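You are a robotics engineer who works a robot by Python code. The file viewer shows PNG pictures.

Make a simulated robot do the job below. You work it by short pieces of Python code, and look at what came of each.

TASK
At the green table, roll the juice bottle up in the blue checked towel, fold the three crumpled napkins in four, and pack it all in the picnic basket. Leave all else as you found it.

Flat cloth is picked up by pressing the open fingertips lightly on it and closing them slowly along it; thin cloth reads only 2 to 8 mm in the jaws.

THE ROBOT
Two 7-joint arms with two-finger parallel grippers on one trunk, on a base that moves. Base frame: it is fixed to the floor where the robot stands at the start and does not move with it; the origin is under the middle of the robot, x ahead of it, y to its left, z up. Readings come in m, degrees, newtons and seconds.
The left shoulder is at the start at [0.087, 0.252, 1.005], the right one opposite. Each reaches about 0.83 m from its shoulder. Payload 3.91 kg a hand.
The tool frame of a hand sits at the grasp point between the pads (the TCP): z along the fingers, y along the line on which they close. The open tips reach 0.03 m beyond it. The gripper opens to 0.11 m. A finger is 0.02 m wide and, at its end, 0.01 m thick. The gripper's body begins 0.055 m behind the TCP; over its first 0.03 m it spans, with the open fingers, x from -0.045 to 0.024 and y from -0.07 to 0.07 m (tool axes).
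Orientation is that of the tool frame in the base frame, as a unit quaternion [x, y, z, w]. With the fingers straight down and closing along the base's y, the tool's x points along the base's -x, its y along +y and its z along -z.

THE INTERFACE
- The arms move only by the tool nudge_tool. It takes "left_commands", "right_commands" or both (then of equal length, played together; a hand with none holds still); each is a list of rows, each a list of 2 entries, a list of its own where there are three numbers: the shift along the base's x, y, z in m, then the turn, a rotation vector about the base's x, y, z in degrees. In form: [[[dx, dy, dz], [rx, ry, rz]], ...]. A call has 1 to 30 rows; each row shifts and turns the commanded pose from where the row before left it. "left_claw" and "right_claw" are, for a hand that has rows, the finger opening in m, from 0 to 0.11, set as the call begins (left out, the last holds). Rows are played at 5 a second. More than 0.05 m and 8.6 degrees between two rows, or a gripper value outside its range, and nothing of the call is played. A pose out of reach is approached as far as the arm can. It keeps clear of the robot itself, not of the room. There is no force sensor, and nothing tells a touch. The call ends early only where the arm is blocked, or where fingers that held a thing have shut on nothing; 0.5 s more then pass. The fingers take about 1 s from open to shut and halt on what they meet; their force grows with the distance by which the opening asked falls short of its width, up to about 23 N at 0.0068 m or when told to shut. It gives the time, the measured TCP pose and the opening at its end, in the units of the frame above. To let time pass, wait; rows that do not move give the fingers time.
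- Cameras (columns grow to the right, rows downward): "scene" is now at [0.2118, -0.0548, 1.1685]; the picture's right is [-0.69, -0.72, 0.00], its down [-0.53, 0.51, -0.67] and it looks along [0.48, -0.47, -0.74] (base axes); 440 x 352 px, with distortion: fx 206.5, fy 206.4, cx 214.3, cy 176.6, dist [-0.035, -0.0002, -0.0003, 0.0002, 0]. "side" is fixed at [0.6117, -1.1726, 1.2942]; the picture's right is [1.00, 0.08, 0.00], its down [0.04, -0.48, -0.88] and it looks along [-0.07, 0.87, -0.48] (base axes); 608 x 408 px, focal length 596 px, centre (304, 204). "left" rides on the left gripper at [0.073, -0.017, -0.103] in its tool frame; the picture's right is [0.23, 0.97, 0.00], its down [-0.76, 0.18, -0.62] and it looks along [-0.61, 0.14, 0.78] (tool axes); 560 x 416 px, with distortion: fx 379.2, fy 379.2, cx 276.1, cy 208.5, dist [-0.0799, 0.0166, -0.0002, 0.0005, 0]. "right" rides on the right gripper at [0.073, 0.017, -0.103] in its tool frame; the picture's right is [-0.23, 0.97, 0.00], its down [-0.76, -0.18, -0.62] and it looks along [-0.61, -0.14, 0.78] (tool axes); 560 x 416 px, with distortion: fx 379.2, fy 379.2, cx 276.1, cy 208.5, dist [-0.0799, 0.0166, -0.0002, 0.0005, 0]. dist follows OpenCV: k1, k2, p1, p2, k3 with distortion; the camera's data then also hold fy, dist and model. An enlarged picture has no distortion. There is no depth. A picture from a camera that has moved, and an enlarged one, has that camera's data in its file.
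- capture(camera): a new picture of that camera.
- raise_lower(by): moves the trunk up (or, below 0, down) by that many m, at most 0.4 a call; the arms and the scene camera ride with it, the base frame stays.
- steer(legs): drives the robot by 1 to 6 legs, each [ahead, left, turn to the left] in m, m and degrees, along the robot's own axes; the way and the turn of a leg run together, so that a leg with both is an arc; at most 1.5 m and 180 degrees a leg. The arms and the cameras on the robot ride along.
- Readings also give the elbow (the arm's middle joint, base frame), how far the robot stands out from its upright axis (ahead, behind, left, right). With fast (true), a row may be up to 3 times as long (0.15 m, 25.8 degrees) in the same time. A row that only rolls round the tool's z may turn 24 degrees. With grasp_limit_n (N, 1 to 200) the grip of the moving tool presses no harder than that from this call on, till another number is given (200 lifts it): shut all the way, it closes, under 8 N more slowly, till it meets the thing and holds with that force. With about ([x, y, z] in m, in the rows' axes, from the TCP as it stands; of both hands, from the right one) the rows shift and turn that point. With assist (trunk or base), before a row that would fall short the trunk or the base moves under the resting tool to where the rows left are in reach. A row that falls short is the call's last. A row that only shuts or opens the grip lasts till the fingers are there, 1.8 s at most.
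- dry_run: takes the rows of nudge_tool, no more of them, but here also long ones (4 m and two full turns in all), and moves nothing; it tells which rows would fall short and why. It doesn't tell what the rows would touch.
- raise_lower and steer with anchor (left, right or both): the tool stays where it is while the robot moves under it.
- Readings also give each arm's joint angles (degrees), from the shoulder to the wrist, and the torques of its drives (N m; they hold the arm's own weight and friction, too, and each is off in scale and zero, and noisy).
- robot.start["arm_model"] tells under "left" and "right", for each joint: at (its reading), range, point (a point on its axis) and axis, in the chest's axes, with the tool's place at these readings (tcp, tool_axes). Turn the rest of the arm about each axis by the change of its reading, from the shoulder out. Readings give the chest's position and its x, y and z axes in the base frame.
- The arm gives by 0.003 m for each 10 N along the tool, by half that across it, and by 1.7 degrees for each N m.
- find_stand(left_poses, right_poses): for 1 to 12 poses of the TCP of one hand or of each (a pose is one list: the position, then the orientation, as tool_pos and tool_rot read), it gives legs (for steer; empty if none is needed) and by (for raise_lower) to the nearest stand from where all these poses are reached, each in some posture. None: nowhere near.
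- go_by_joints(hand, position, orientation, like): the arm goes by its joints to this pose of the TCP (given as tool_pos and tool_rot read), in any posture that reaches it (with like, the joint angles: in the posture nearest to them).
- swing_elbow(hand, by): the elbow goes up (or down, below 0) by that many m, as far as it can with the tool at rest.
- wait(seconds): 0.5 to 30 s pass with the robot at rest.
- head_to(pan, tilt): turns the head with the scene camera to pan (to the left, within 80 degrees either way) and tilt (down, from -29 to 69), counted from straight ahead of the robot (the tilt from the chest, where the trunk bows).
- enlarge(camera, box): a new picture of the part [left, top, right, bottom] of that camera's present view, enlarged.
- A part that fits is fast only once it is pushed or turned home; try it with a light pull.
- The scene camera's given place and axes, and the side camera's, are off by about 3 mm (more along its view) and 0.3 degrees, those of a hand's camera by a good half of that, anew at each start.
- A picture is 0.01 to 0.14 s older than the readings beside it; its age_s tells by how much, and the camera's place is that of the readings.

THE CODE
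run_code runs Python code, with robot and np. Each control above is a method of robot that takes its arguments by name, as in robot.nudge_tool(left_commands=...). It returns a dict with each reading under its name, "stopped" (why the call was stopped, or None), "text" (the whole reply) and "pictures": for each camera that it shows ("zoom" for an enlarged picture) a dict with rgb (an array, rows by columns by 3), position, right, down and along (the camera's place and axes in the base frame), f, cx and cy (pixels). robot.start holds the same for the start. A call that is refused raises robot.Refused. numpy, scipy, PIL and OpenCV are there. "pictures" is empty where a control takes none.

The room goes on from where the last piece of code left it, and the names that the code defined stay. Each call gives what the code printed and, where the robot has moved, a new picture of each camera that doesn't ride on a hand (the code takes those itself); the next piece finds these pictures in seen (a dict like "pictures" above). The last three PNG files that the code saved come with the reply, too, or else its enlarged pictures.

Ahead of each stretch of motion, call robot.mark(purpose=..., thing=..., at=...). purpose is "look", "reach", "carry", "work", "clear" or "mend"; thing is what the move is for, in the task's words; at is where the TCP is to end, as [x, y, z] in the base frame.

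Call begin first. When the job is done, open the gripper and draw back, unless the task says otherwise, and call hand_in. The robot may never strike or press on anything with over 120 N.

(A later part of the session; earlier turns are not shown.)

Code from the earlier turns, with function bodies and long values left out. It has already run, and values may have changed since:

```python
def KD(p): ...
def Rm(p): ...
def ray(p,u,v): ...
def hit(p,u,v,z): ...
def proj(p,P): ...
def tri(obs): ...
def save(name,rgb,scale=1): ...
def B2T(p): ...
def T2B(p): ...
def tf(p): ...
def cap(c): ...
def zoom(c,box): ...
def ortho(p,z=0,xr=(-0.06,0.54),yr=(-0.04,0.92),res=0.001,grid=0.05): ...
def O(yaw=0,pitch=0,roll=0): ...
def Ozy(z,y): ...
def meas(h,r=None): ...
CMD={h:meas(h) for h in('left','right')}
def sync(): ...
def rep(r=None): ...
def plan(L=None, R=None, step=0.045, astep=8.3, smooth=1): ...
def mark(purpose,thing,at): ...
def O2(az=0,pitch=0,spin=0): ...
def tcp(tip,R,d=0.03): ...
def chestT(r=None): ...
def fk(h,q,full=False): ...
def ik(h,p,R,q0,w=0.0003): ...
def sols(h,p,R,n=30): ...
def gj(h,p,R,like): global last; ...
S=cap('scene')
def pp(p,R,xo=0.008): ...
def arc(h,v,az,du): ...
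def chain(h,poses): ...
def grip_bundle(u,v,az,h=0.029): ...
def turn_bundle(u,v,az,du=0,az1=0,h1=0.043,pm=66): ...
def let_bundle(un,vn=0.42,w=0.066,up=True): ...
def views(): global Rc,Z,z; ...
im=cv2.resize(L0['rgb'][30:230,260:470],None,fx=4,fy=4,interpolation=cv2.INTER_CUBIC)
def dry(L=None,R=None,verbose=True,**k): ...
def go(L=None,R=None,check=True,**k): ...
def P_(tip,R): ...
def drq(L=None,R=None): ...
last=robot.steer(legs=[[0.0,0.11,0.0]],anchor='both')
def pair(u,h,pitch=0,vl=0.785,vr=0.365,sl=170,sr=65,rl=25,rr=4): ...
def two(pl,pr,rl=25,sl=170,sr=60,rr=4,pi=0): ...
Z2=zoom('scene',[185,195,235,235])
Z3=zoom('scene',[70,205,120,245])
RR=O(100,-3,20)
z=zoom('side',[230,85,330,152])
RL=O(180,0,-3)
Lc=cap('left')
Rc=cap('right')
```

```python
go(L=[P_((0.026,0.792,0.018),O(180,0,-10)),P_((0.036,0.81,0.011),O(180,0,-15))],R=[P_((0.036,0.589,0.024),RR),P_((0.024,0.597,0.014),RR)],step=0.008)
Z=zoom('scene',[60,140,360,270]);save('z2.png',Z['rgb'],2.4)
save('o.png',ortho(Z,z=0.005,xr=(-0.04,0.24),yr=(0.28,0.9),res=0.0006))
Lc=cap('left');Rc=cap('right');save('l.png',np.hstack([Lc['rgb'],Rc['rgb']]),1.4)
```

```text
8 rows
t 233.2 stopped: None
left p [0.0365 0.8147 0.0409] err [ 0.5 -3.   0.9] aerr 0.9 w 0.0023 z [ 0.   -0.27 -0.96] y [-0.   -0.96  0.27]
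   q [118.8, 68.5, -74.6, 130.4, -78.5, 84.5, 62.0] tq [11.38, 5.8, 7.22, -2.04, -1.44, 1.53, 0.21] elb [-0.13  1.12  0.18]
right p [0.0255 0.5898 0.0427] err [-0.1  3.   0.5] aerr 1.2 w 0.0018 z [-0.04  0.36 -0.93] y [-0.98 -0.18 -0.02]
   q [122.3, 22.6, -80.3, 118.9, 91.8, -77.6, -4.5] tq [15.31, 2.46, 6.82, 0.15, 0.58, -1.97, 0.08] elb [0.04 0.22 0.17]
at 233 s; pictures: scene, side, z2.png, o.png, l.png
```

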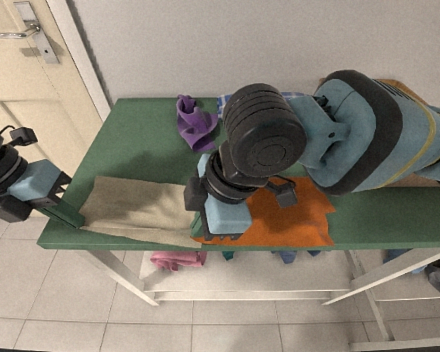

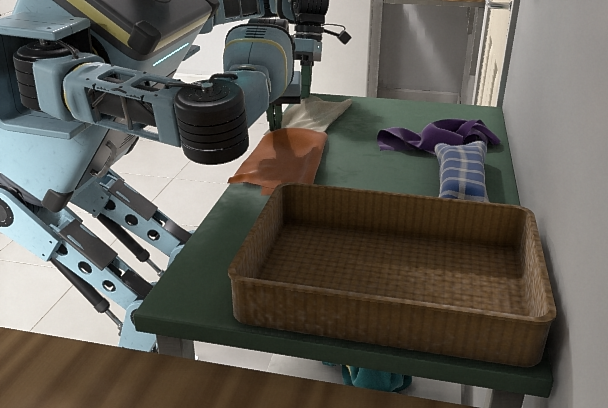

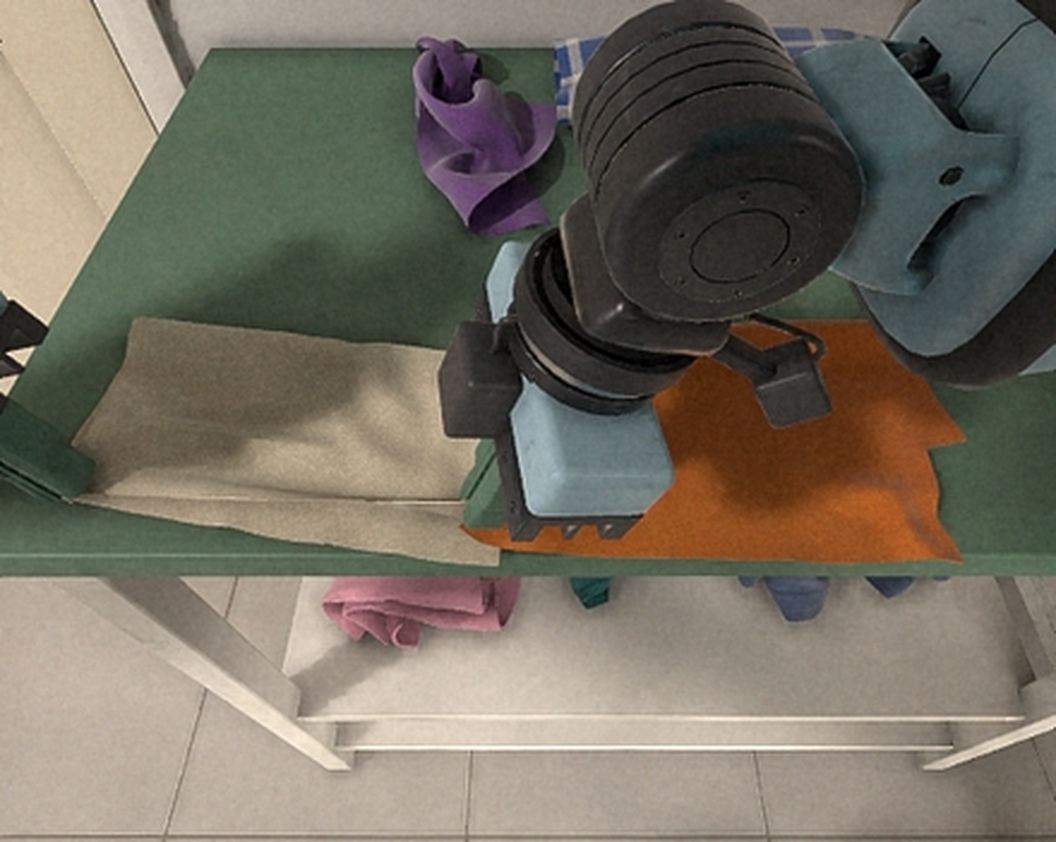

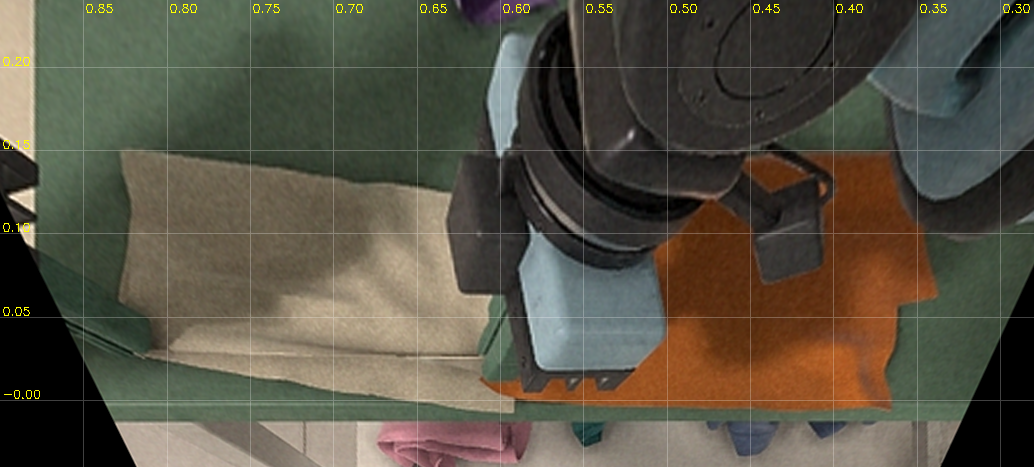

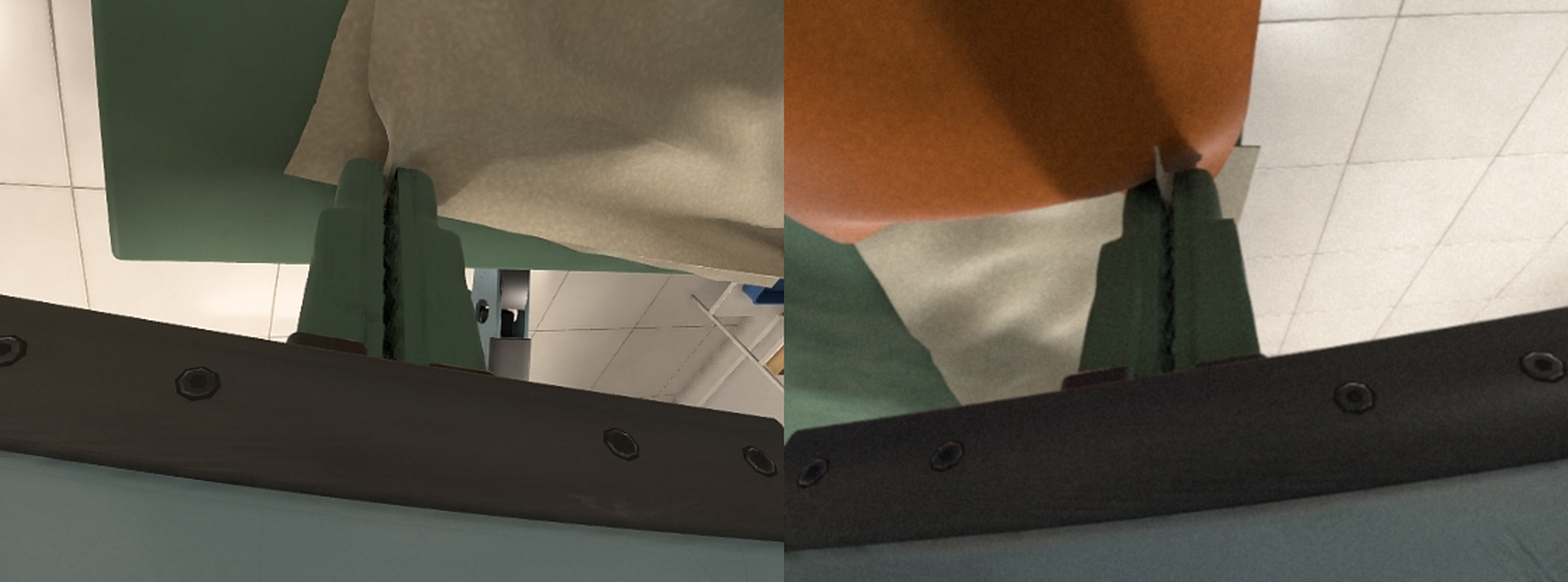

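```python
mark('mend','orange napkin',tcp((0.044,0.591,0.016),O(114,-3,20)))
go(L=[P_((0.040,0.800,0.012),O(180,0,-15)),P_((0.056,0.794,0.012),O(180,0,-15))],R=[P_((0.026,0.596,0.017),O(102,-3,20)),P_((0.044,0.591,0.018),O(114,-3,20))],step=0.005,astep=3)
Z=zoom('scene',[60,140,360,270]);save('z2.png',Z['rgb'],2.4)
save('o.png',ortho(Z,z=0.005,xr=(-0.04,0.24),yr=(0.28,0.9),res=0.0006))
z=zoom('side',[220,80,400,200]);save('z.png',z['rgb'],1.5)
```

```text
7 rows
t 235.1 stopped: None
left p [0.0575 0.8015 0.0419] err [ 1.5 -0.3  0.9] aerr 0.4 w 0.0021 z [ 0.   -0.27 -0.96] y [ 0.   -0.96  0.27]
   q [120.4, 64.0, -76.7, 126.5, -79.6, 84.7, 62.7] tq [12.3, 2.62, 7.45, -0.3, -0.79, 0.42, 0.13] elb [-0.11  1.11  0.18]
right p [0.0449 0.5822 0.0459] err [-0.7  1.4 -0.3] aerr 0.6 w 0.0018 z [-0.05  0.35 -0.94] y [-0.91 -0.4  -0.1 ]
   q [121.7, 23.4, -79.4, 115.6, 93.1, -79.0, -22.7] tq [15.33, 1.64, 7.78, -0.45, 0.18, -0.55, 0.04] elb [0.03 0.21 0.17]
at 235 s; pictures: scene, side, z2.png, o.png, z.png
```

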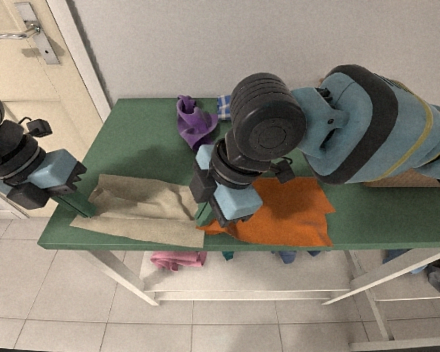

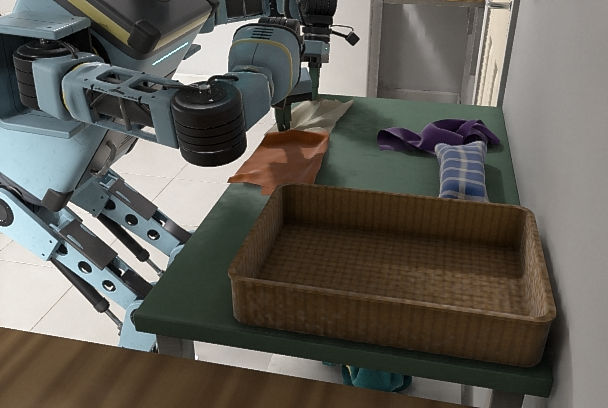

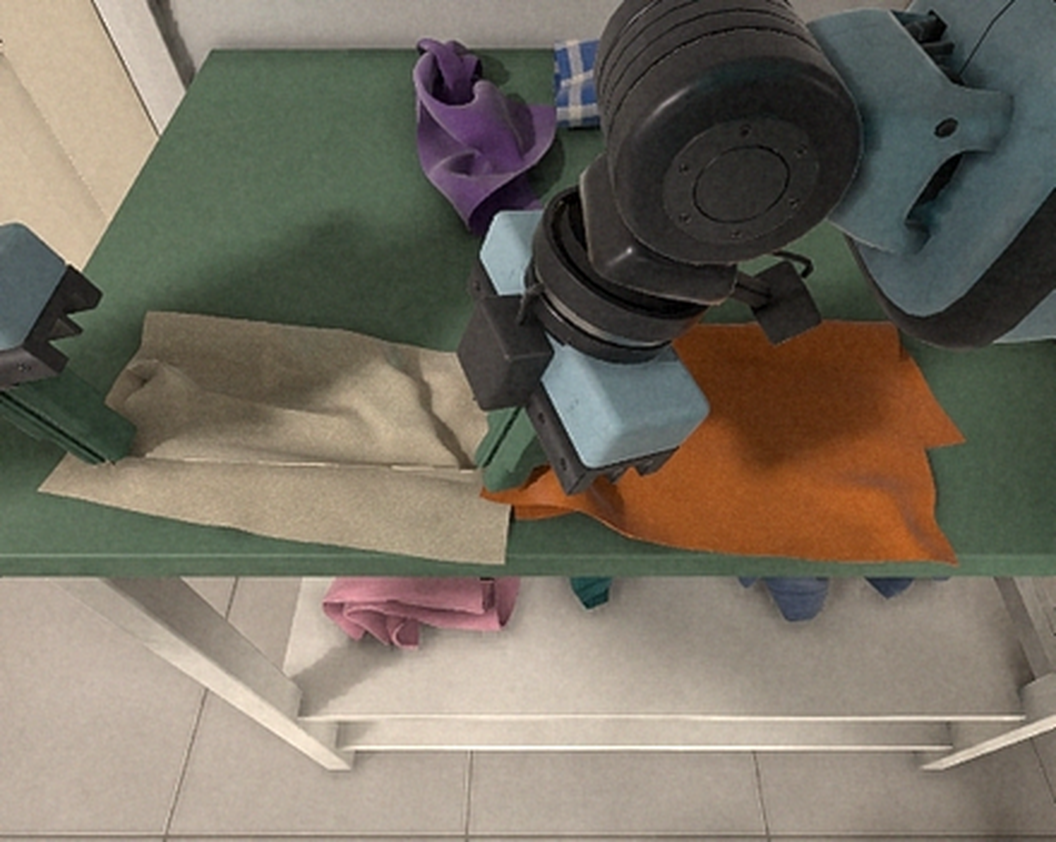

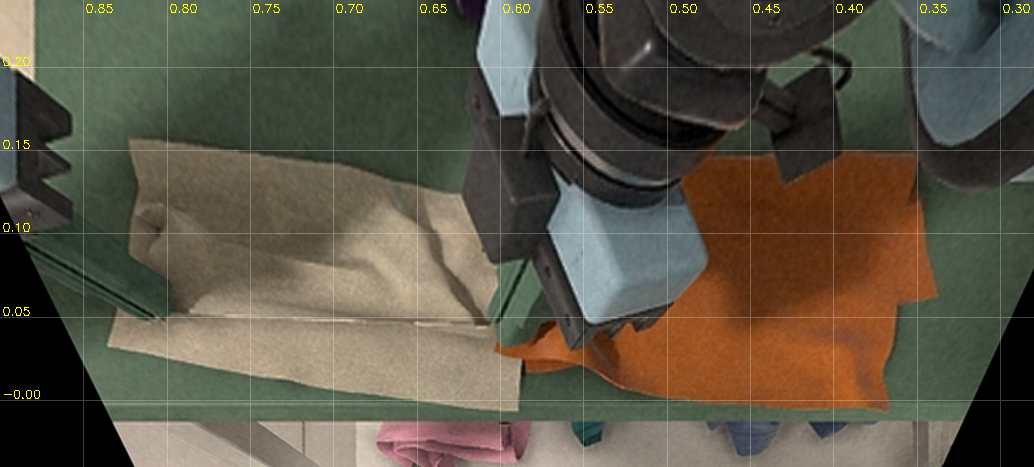

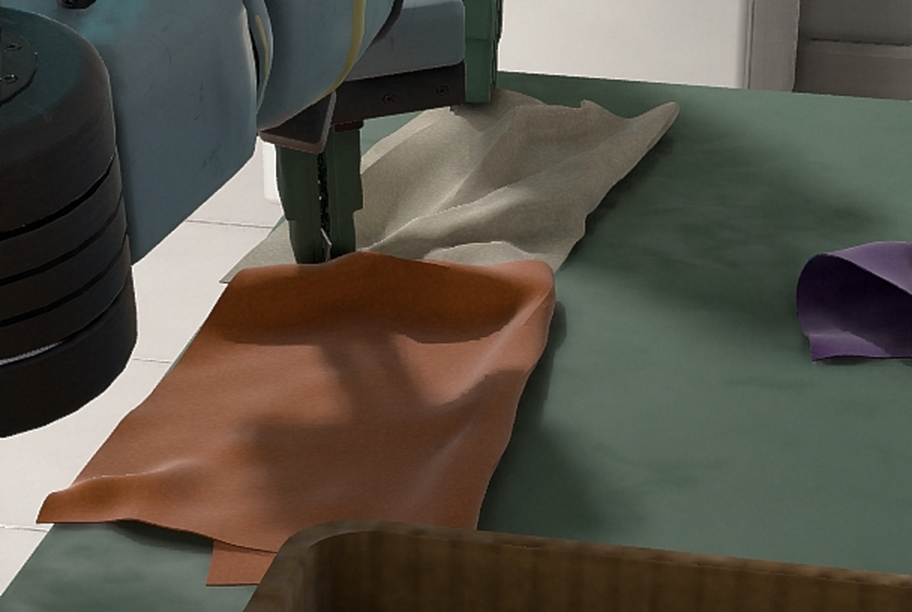

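```python
go(L=[P_((0.054,0.784,0.012),O(180,0,-15))],step=0.006,quiet=True)
RR=O(175,0,10)
mark('mend','orange napkin',tcp((0.005,0.372,0.005),RR))
go(R=[None,P_((0.045,0.585,0.04),O(114,-3,20)),P_((0.05,0.54,0.075),O(120,-2,18)),P_((0.02,0.40,0.07),O(165,0,12)),P_((0.008,0.372,0.05),RR)],rc=0.032,step=[0.02,0.015,0.03,0.04,0.02])
Z=zoom('scene',[60,140,360,270]);save('z2.png',Z['rgb'],2.4)
Rc=cap('right');save('r.png',Rc['rgb'],1.5)
z=zoom('side',[205,140,295,200]);save('z.png',z['rgb'],1.5)
```

```text
13 rows
t 239.8 stopped: None
left p [0.0556 0.7925 0.042 ] err [1.6 0.7 1. ] aerr 0.3 w 0.0021 z [ 0.   -0.26 -0.97] y [ 0.   -0.97  0.26]
   q [120.8, 62.4, -76.5, 127.1, -79.9, 85.1, 65.1] tq [13.0, 1.07, 7.48, 0.81, -0.22, -0.38, 0.16] elb [-0.1   1.1   0.18]
right p [0.0068 0.3669 0.0798] err [-1.2  0.1  0.3] aerr 0.3 w 0.0317 z [-0.    0.18 -0.98] y [-0.08 -0.98 -0.18]
   q [122.1, 58.1, -68.2, 135.1, 104.5, -94.5, -96.6] tq [11.77, 0.1, 6.61, -2.24, 0.13, 0.04, 0.11] elb [-0.08  0.05  0.18]
at 240 s; pictures: scene, side, z2.png, r.png, z.png
```

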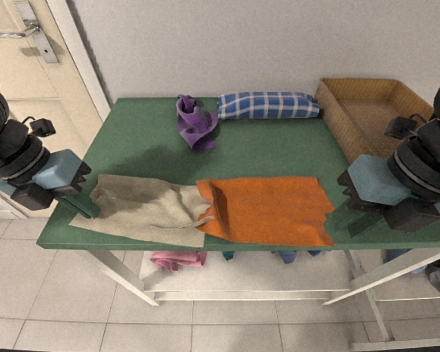

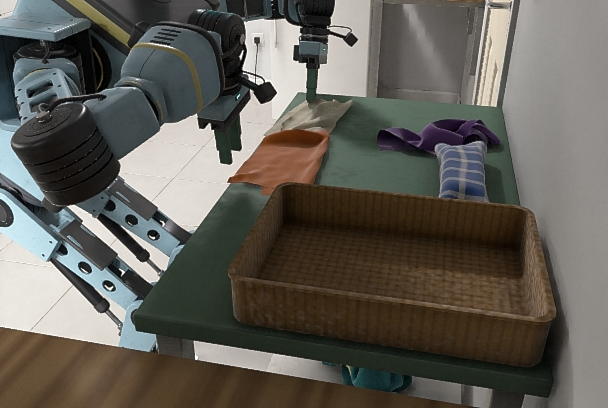

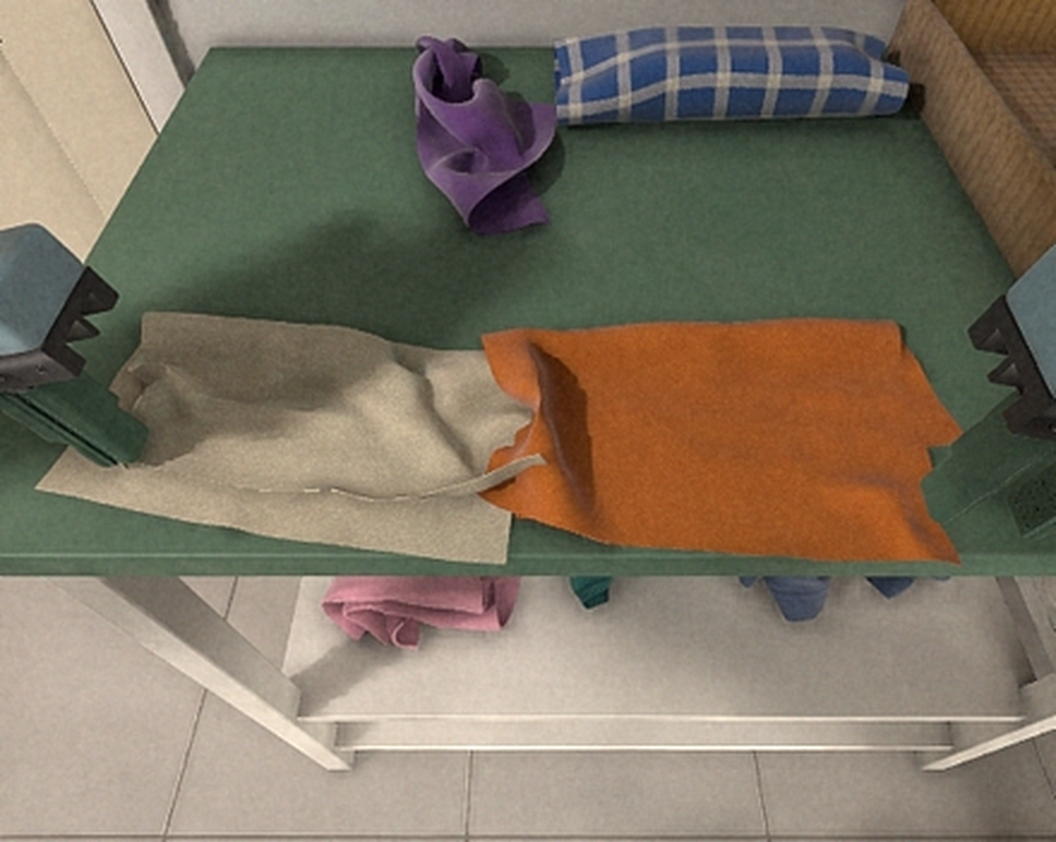

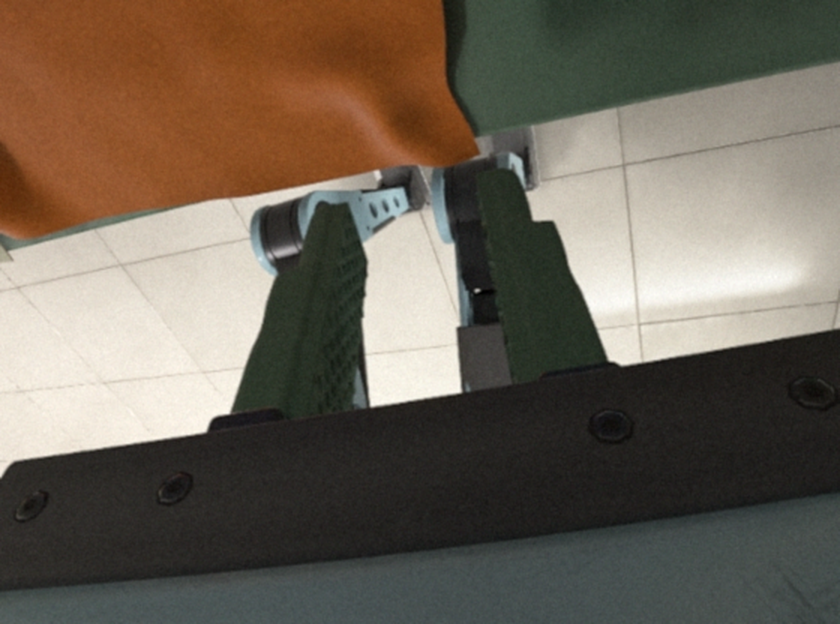

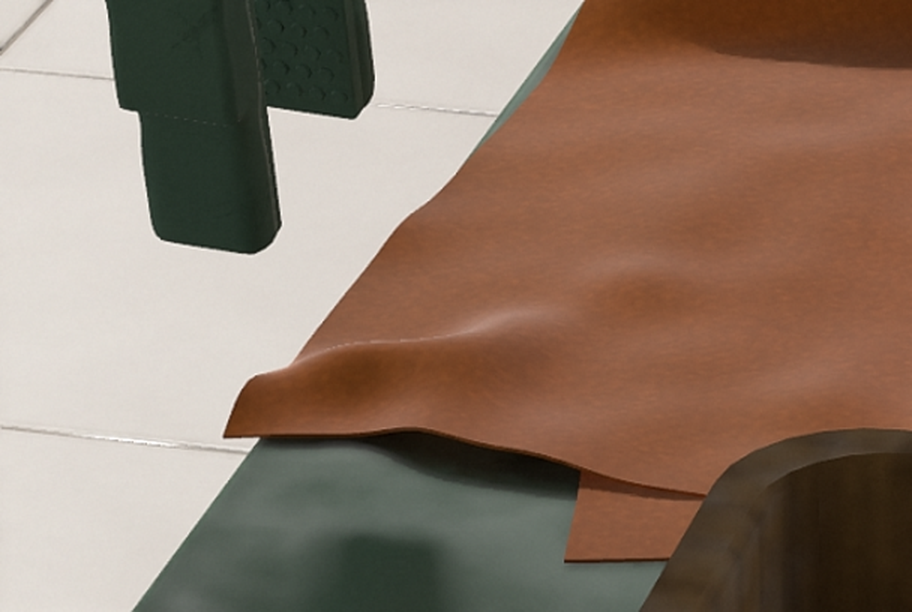

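```python
print(hit(Rc,480/1.5,154/1.5,0.003),hit(Rc,430/1.5,165/1.5,0.011),hit(Rc,370/1.5,169/1.5,0.003),hit(Rc,600/1.5,110/1.5,0.001))
RR=O(180,0,0)
go(R=[P_((0.003,0.378,0.015),RR),P_((0.003,0.378,0.0015),RR)],rc=0.036,step=[0.02,0.007],quiet=True)
go(R=[None],rc=0.0,grasp_limit_n=7.5,quiet=True);print(last['right_grip_width'])
go(R=[None],rc=0.0,grasp_limit_n=20)
Rc=cap('right');save('r.png',Rc['rgb'],1.5)
z=zoom('side',[205,140,295,200]);save('z.png',z['rgb'],1.5)
```

```text
[-0.0002  0.3597  0.003 ] [0.0033 0.3746 0.011 ] [0.0031 0.3977 0.003 ] [0.0048 0.3209 0.001 ]
0.0044
1 rows
t 244.3 stopped: None
left p [0.0554 0.7924 0.0419] err [1.4 0.7 0.9] aerr 0.3 w 0.0021 z [ 0.   -0.26 -0.97] y [ 0.   -0.97  0.26]
   q [120.8, 62.4, -76.5, 127.1, -79.9, 85.1, 65.1] tq [13.45, 1.64, 7.53, 0.02, -0.14, -0.38, 0.09] elb [-0.1   1.1   0.18]
right p [0.0021 0.3784 0.0333] err [-0.9  0.4  1.8] aerr 0.2 w 0.0023 z [ 0.  0. -1.] y [ 0. -1. -0.]
   q [119.5, 50.5, -74.9, 136.7, 95.0, -100.0, -94.0] tq [11.08, 0.42, 5.35, -1.2, -0.1, -0.04, 0.07] elb [-0.05  0.08  0.17]
at 244 s; pictures: scene, side, r.png, z.png
```

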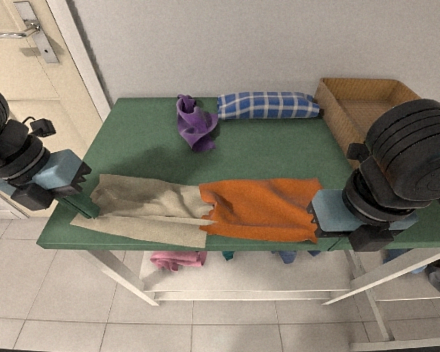

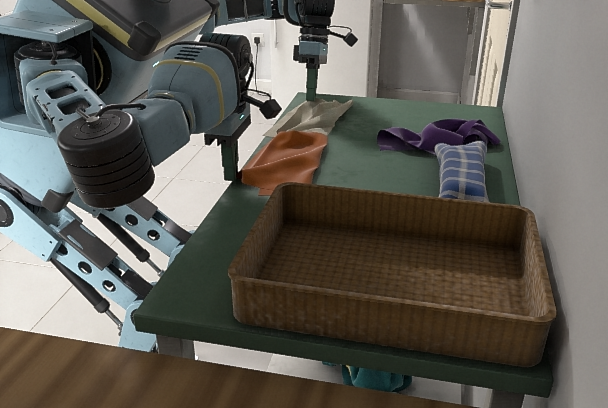

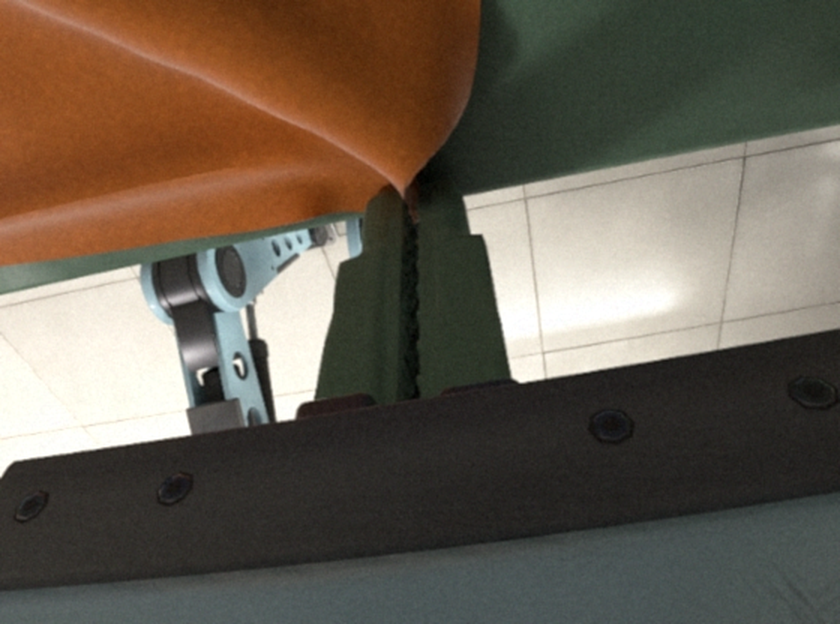

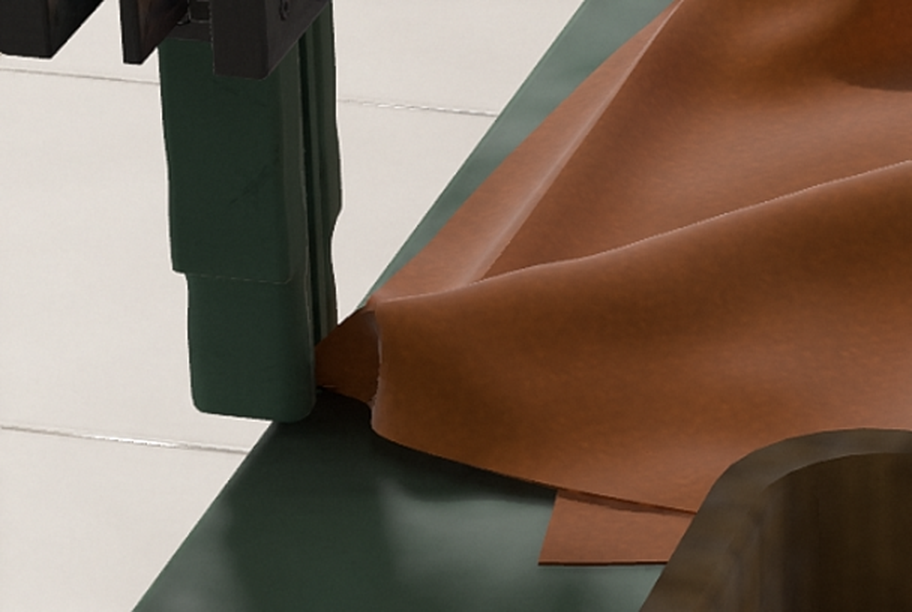

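```python
rep()
S=cap('scene'); save('a_scene',S['rgb'],2)
D_=cap('side'); save('a_side',D_['rgb'],2)
Z=zoom('scene',[60,140,360,270]); im=ortho(Z,z=0.005,xr=(-0.04,0.5),yr=(0.28,0.9),res=0.0008)
print(type(im))
save('a_ortho',im,1)
import inspect
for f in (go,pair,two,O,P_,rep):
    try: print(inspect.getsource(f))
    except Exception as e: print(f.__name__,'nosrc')
```

```text
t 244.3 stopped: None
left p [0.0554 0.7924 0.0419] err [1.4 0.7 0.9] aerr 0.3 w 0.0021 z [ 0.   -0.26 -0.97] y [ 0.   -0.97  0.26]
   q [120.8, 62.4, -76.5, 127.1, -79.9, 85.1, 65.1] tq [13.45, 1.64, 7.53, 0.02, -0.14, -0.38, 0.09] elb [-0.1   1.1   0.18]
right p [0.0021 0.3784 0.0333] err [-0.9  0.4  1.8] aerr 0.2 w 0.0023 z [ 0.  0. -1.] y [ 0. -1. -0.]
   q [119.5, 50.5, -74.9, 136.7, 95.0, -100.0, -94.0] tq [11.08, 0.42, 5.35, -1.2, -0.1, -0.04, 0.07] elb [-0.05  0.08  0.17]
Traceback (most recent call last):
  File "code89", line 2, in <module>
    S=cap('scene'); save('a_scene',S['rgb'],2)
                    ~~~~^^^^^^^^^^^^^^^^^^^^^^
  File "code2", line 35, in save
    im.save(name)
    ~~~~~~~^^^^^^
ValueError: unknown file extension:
at 244 s; pictures: none, as the robot has not moved
```

```python
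S=cap('scene'); save('a_scene.png',S['rgb'],2)
D_=cap('side'); save('a_side.png',D_['rgb'],2)
Z=zoom('scene',[60,140,360,270]); im=ortho(Z,z=0.005,xr=(-0.04,0.5),yr=(0.28,0.9),res=0.0008)
print(type(im))
save('a_ortho.png',im,1)
import inspect
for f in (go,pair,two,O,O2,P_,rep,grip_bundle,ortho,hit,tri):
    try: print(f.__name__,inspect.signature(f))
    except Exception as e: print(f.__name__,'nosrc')
print(pair(0.06,0.265,0,0.79,0.37))
print(CMD)
```

```text
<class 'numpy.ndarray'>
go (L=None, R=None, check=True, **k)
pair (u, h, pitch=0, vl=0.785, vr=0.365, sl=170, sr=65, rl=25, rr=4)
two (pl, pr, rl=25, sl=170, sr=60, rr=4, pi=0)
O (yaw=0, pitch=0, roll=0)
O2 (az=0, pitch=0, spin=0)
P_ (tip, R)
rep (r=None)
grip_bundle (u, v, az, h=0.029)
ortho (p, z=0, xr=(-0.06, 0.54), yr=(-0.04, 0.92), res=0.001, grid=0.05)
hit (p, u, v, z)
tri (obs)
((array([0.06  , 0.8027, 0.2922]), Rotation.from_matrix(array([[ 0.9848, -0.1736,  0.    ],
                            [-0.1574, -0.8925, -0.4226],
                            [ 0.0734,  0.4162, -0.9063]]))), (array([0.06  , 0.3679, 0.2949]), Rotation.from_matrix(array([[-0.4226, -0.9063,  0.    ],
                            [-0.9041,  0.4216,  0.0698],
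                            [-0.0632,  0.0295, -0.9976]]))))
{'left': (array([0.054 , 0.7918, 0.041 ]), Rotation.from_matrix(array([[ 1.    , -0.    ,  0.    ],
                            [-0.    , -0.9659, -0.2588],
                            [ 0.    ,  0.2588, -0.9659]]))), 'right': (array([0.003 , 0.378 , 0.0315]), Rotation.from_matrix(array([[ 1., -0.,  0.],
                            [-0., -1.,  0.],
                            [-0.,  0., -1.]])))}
at 244 s; pictures: a_scene.png, a_side.png, a_ortho.png
```

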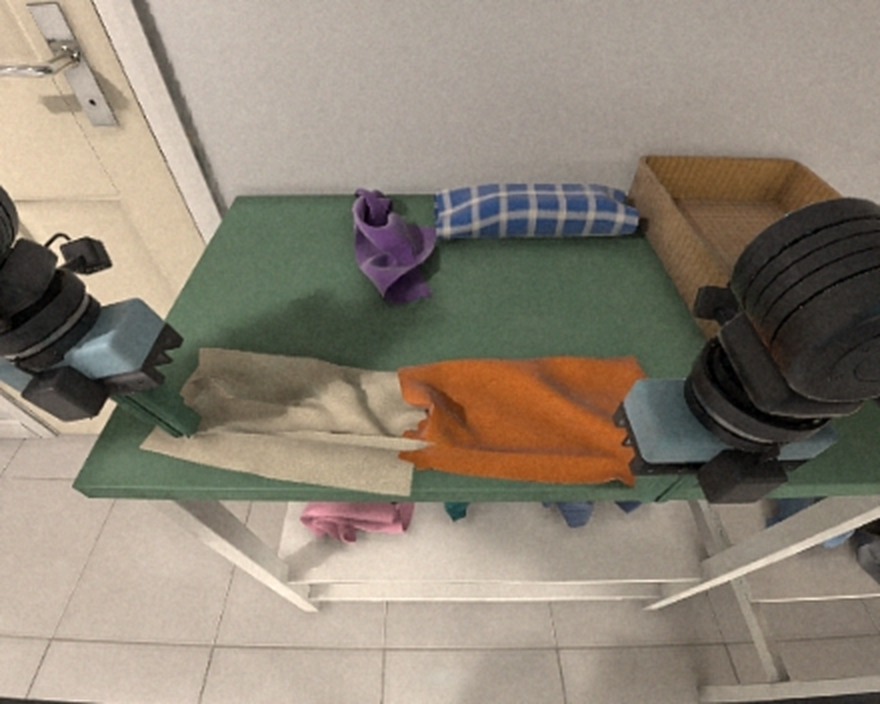

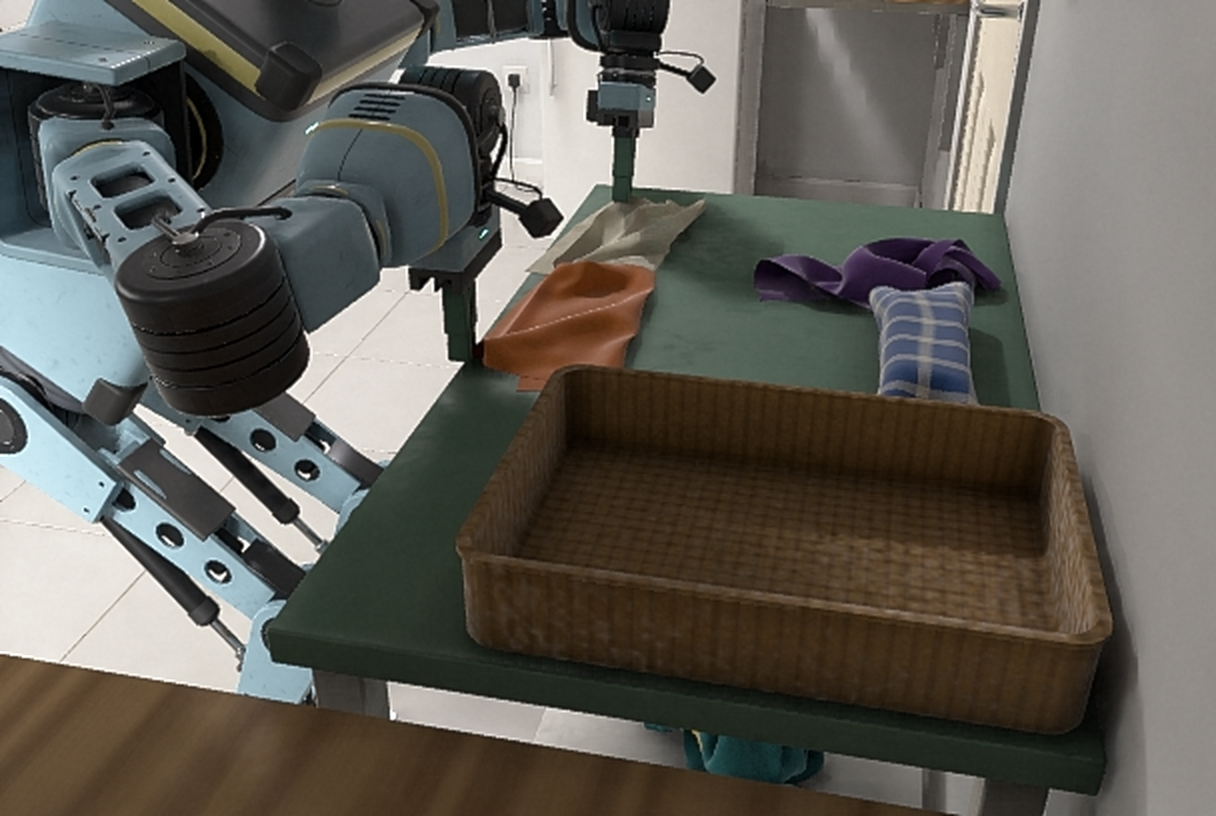

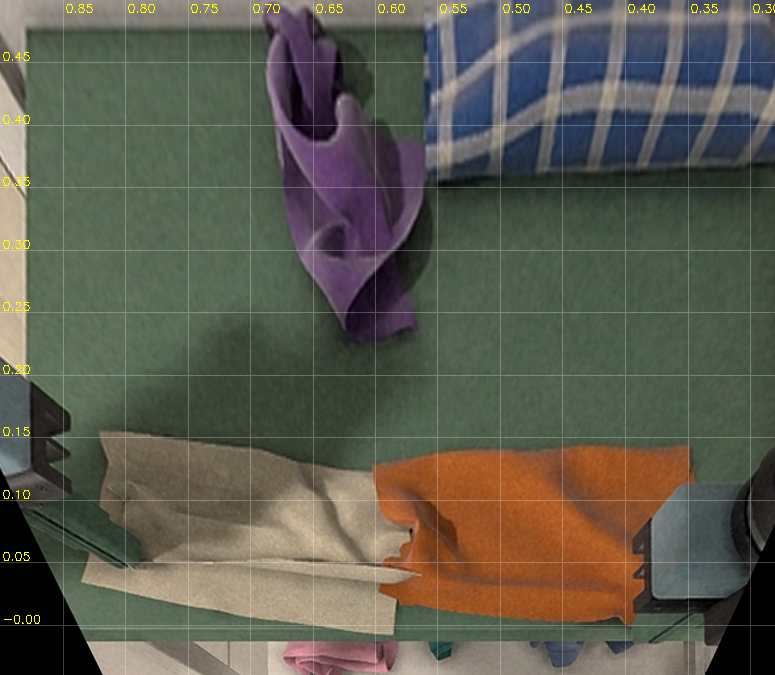

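```python
Rr=cap('right'); Ll=cap('left')
save('a_r.png',Rr['rgb'],1.6); save('a_l.png',Ll['rgb'],1.6)
Z=zoom('side',[200,100,360,220]); save('a_z.png',Z['rgb'],1)
```

```text
at 244 s; pictures: a_r.png, a_l.png, a_z.png
```

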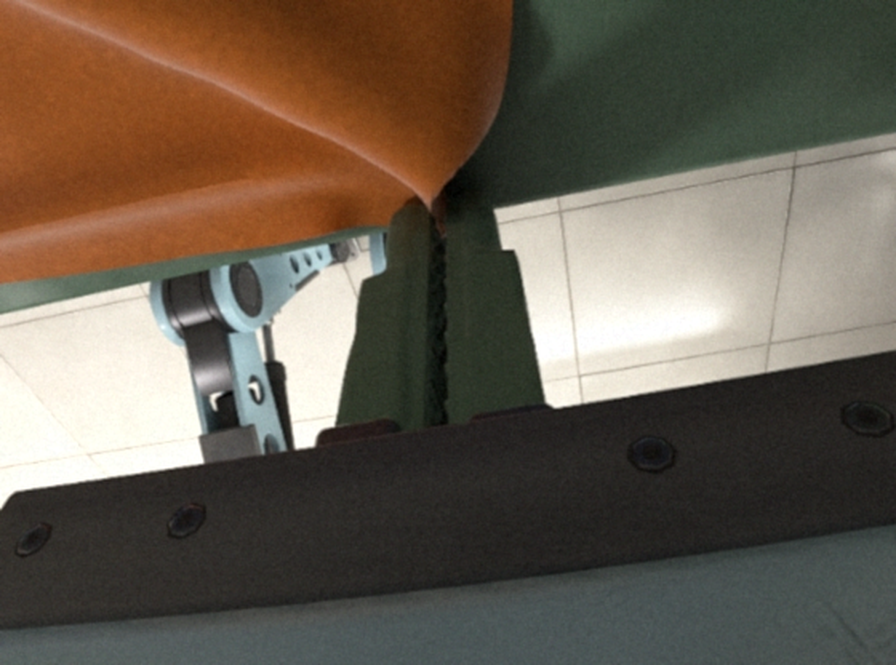

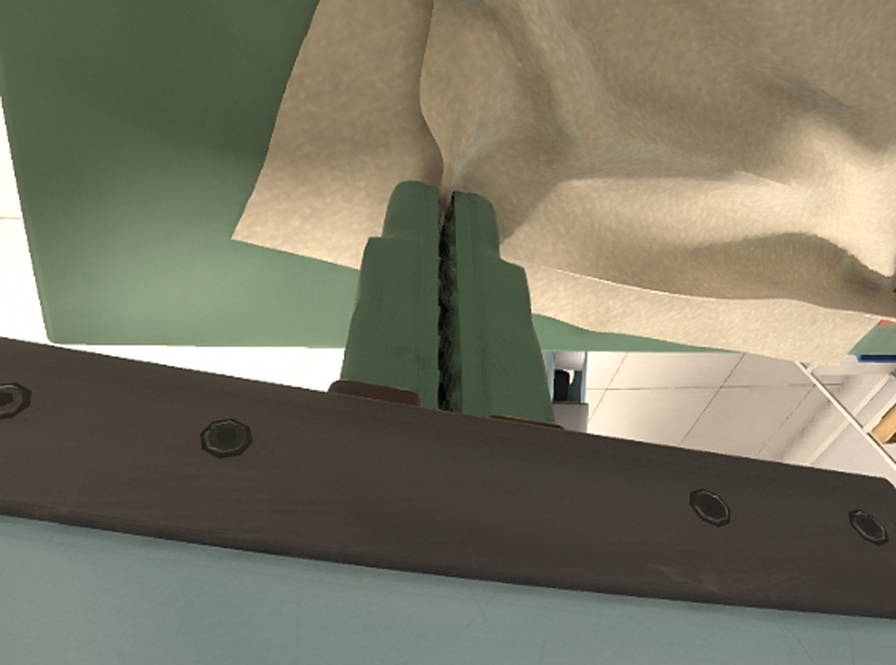

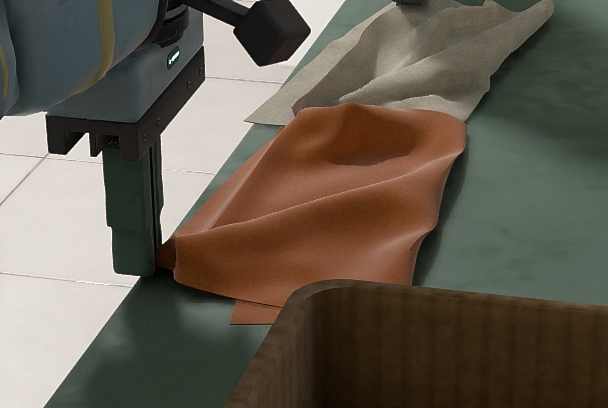

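```python
def TW(ul,vl,hl,ur,vr,hr,rl=15,rr=4,pi=0,sl=180,sr=180):
    return P_(np.array([ul,vl,hl]),O(sl,pi,-rl)),P_(np.array([ur,vr,hr]),O(sr,pi,rr))
def W2(lst,**k):
    L=[];R=[]
    for a in lst:
        l,r=TW(*a[:6],**(a[6] if len(a)>6 else k)); L.append(l);R.append(r)
    return L,R
# test reach of whole path
path=[(0.05,0.786,0.06,0.02,0.38,0.055),(0.05,0.786,0.265,0.05,0.378,0.265),(-0.06,0.786,0.26,-0.06,0.378,0.26),(-0.068,0.786,0.17,-0.068,0.378,0.17),(-0.058,0.786,0.125,-0.058,0.378,0.125),(0,0.786,0.085,0,0.378,0.085),(0.12,0.786,0.07,0.12,0.378,0.07),(0.222,0.786,0.075,0.222,0.378,0.075)]
L,R=W2(path,rl=20,rr=8)
print(dry(L,R))
```

```text
right hand would fall short: row 10 (row 10: the arm would meet the robot's body; short by 0.005 m and 0.0 degrees; another posture of the arm reaches the last pose; with assist the robot looks for a place from which the rows are in reach)
False
at 244 s; pictures: scene, side
```

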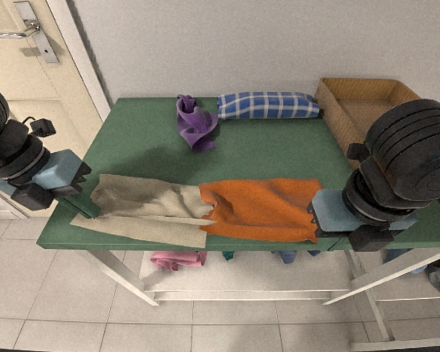

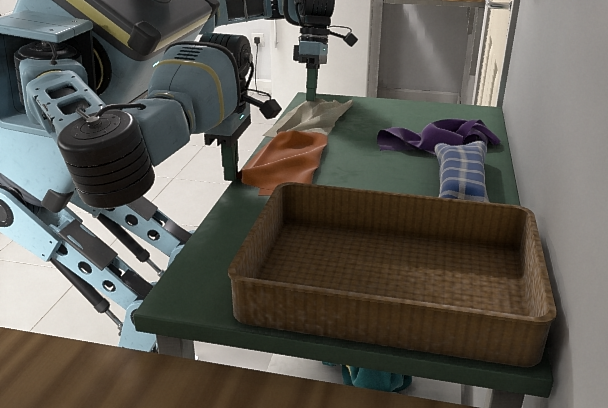

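```python
for rr,pi in [(15,0),(25,0),(15,-10),(8,-15),(20,-15)]:
    L,R=W2(path,rl=20,rr=rr,pi=pi)
    print(rr,pi,dry(L,R))
```

```text
every row is in reach
15 0 True
every row is in reach
25 0 True
every row is in reach
15 -10 True
every row is in reach
8 -15 True
every row is in reach
20 -15 True
at 244 s; pictures: scene, side
```

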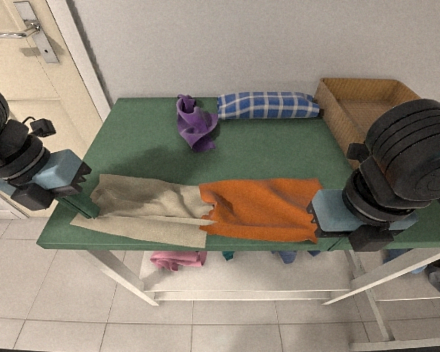

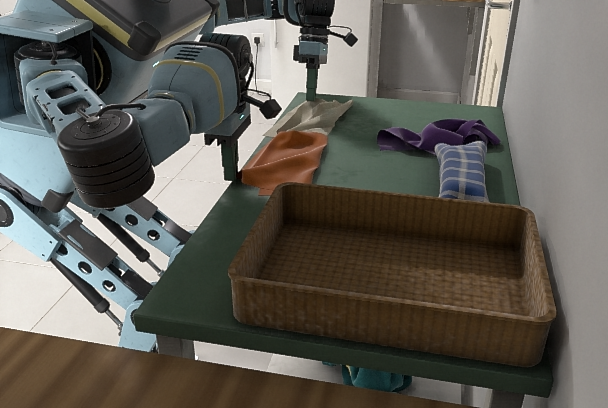

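```python
mark('work','orange and beige napkins',(0.05,0.58,0.29))
L,R=W2([(0.05,0.786,0.06,0.02,0.381,0.055,dict(rl=16,rr=4)),(0.03,0.786,0.265,0.03,0.379,0.265,dict(rl=20,rr=15))])
go(L=L,R=R,lc=0,rc=0,grasp_limit_n=22,step=0.03)
S=cap('scene'); D_=zoom('side',[120,0,420,260])
save('a_scene.png',S['rgb'],2); save('a_side.png',D_['rgb'],1.5)
```

```text
9 rows
t 246.7 stopped: None
left p [0.0319 0.7969 0.294 ] err [1.9 0.7 0.8] aerr 0.3 w 0.0018 z [ 0.   -0.34 -0.94] y [ 0.   -0.94  0.34]
   q [147.4, 53.5, -63.1, 107.6, -51.2, 107.3, 71.4] tq [12.11, -1.31, 5.97, -1.29, -0.27, -0.52, 0.12] elb [-0.08  1.07  0.28]
right p [0.0295 0.3716 0.2941] err [-0.5  0.3  0.1] aerr 0.4 w 0.0023 z [-0.    0.26 -0.96] y [-0.   -0.96 -0.26]
   q [146.7, 46.6, -61.2, 107.4, 126.9, -110.2, -102.7] tq [13.32, -1.41, 6.76, -3.54, 0.17, 0.08, 0.12] elb [-0.06  0.09  0.29]
at 247 s; pictures: scene, side, a_scene.png, a_side.png
```

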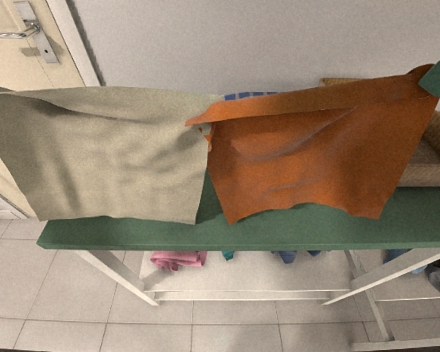

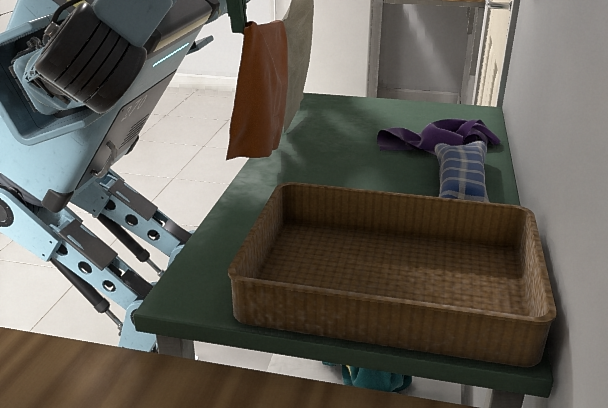

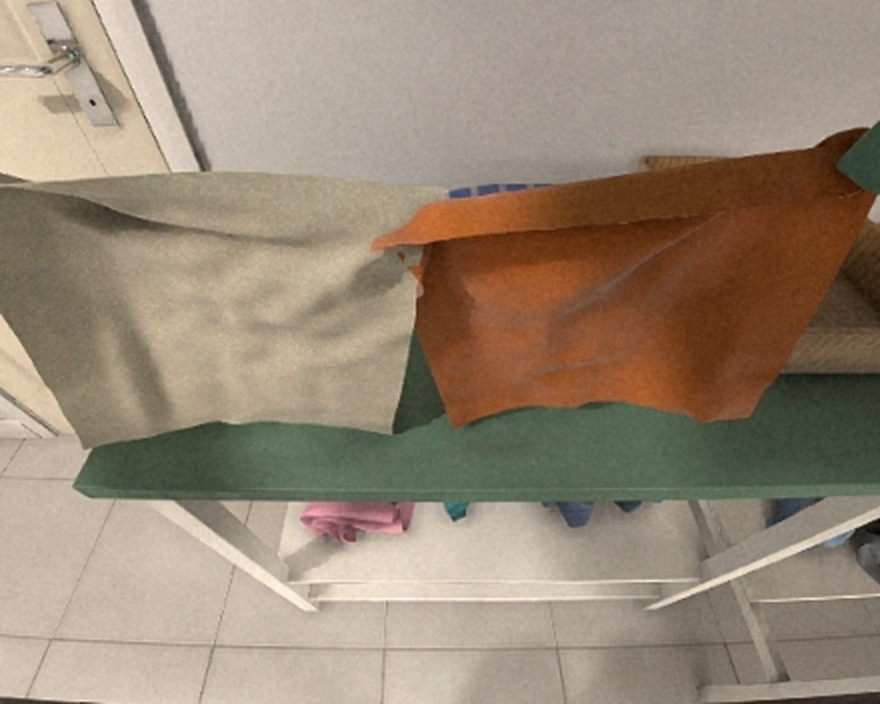

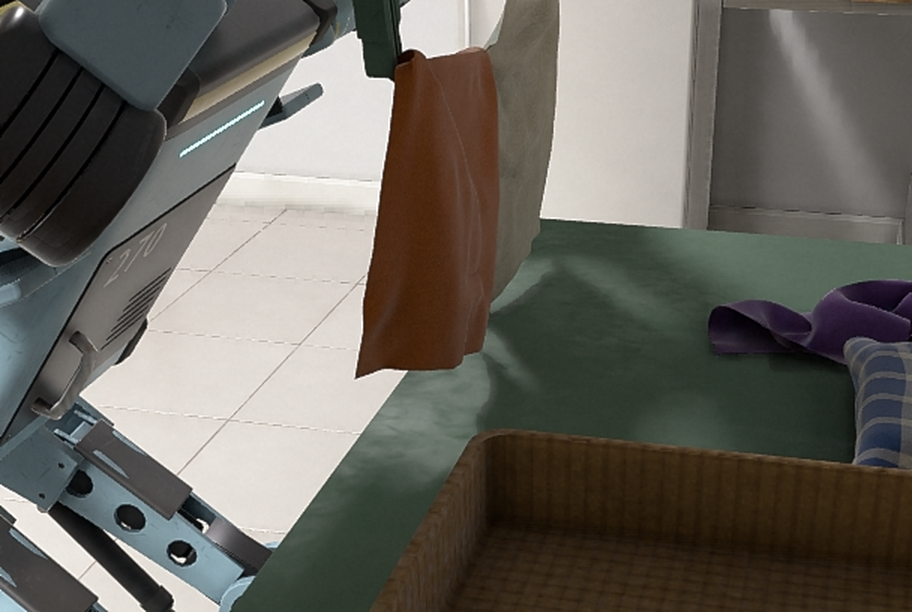

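```python
Z=zoom('scene',[160,80,250,170]); save('a_j.png',Z['rgb'],2)
Rr=cap('right'); Ll=cap('left')
save('a_r.png',Rr['rgb'],1.6); save('a_l.png',Ll['rgb'],1.6)
```

```text
at 249 s; pictures: a_j.png, a_r.png, a_l.png
```

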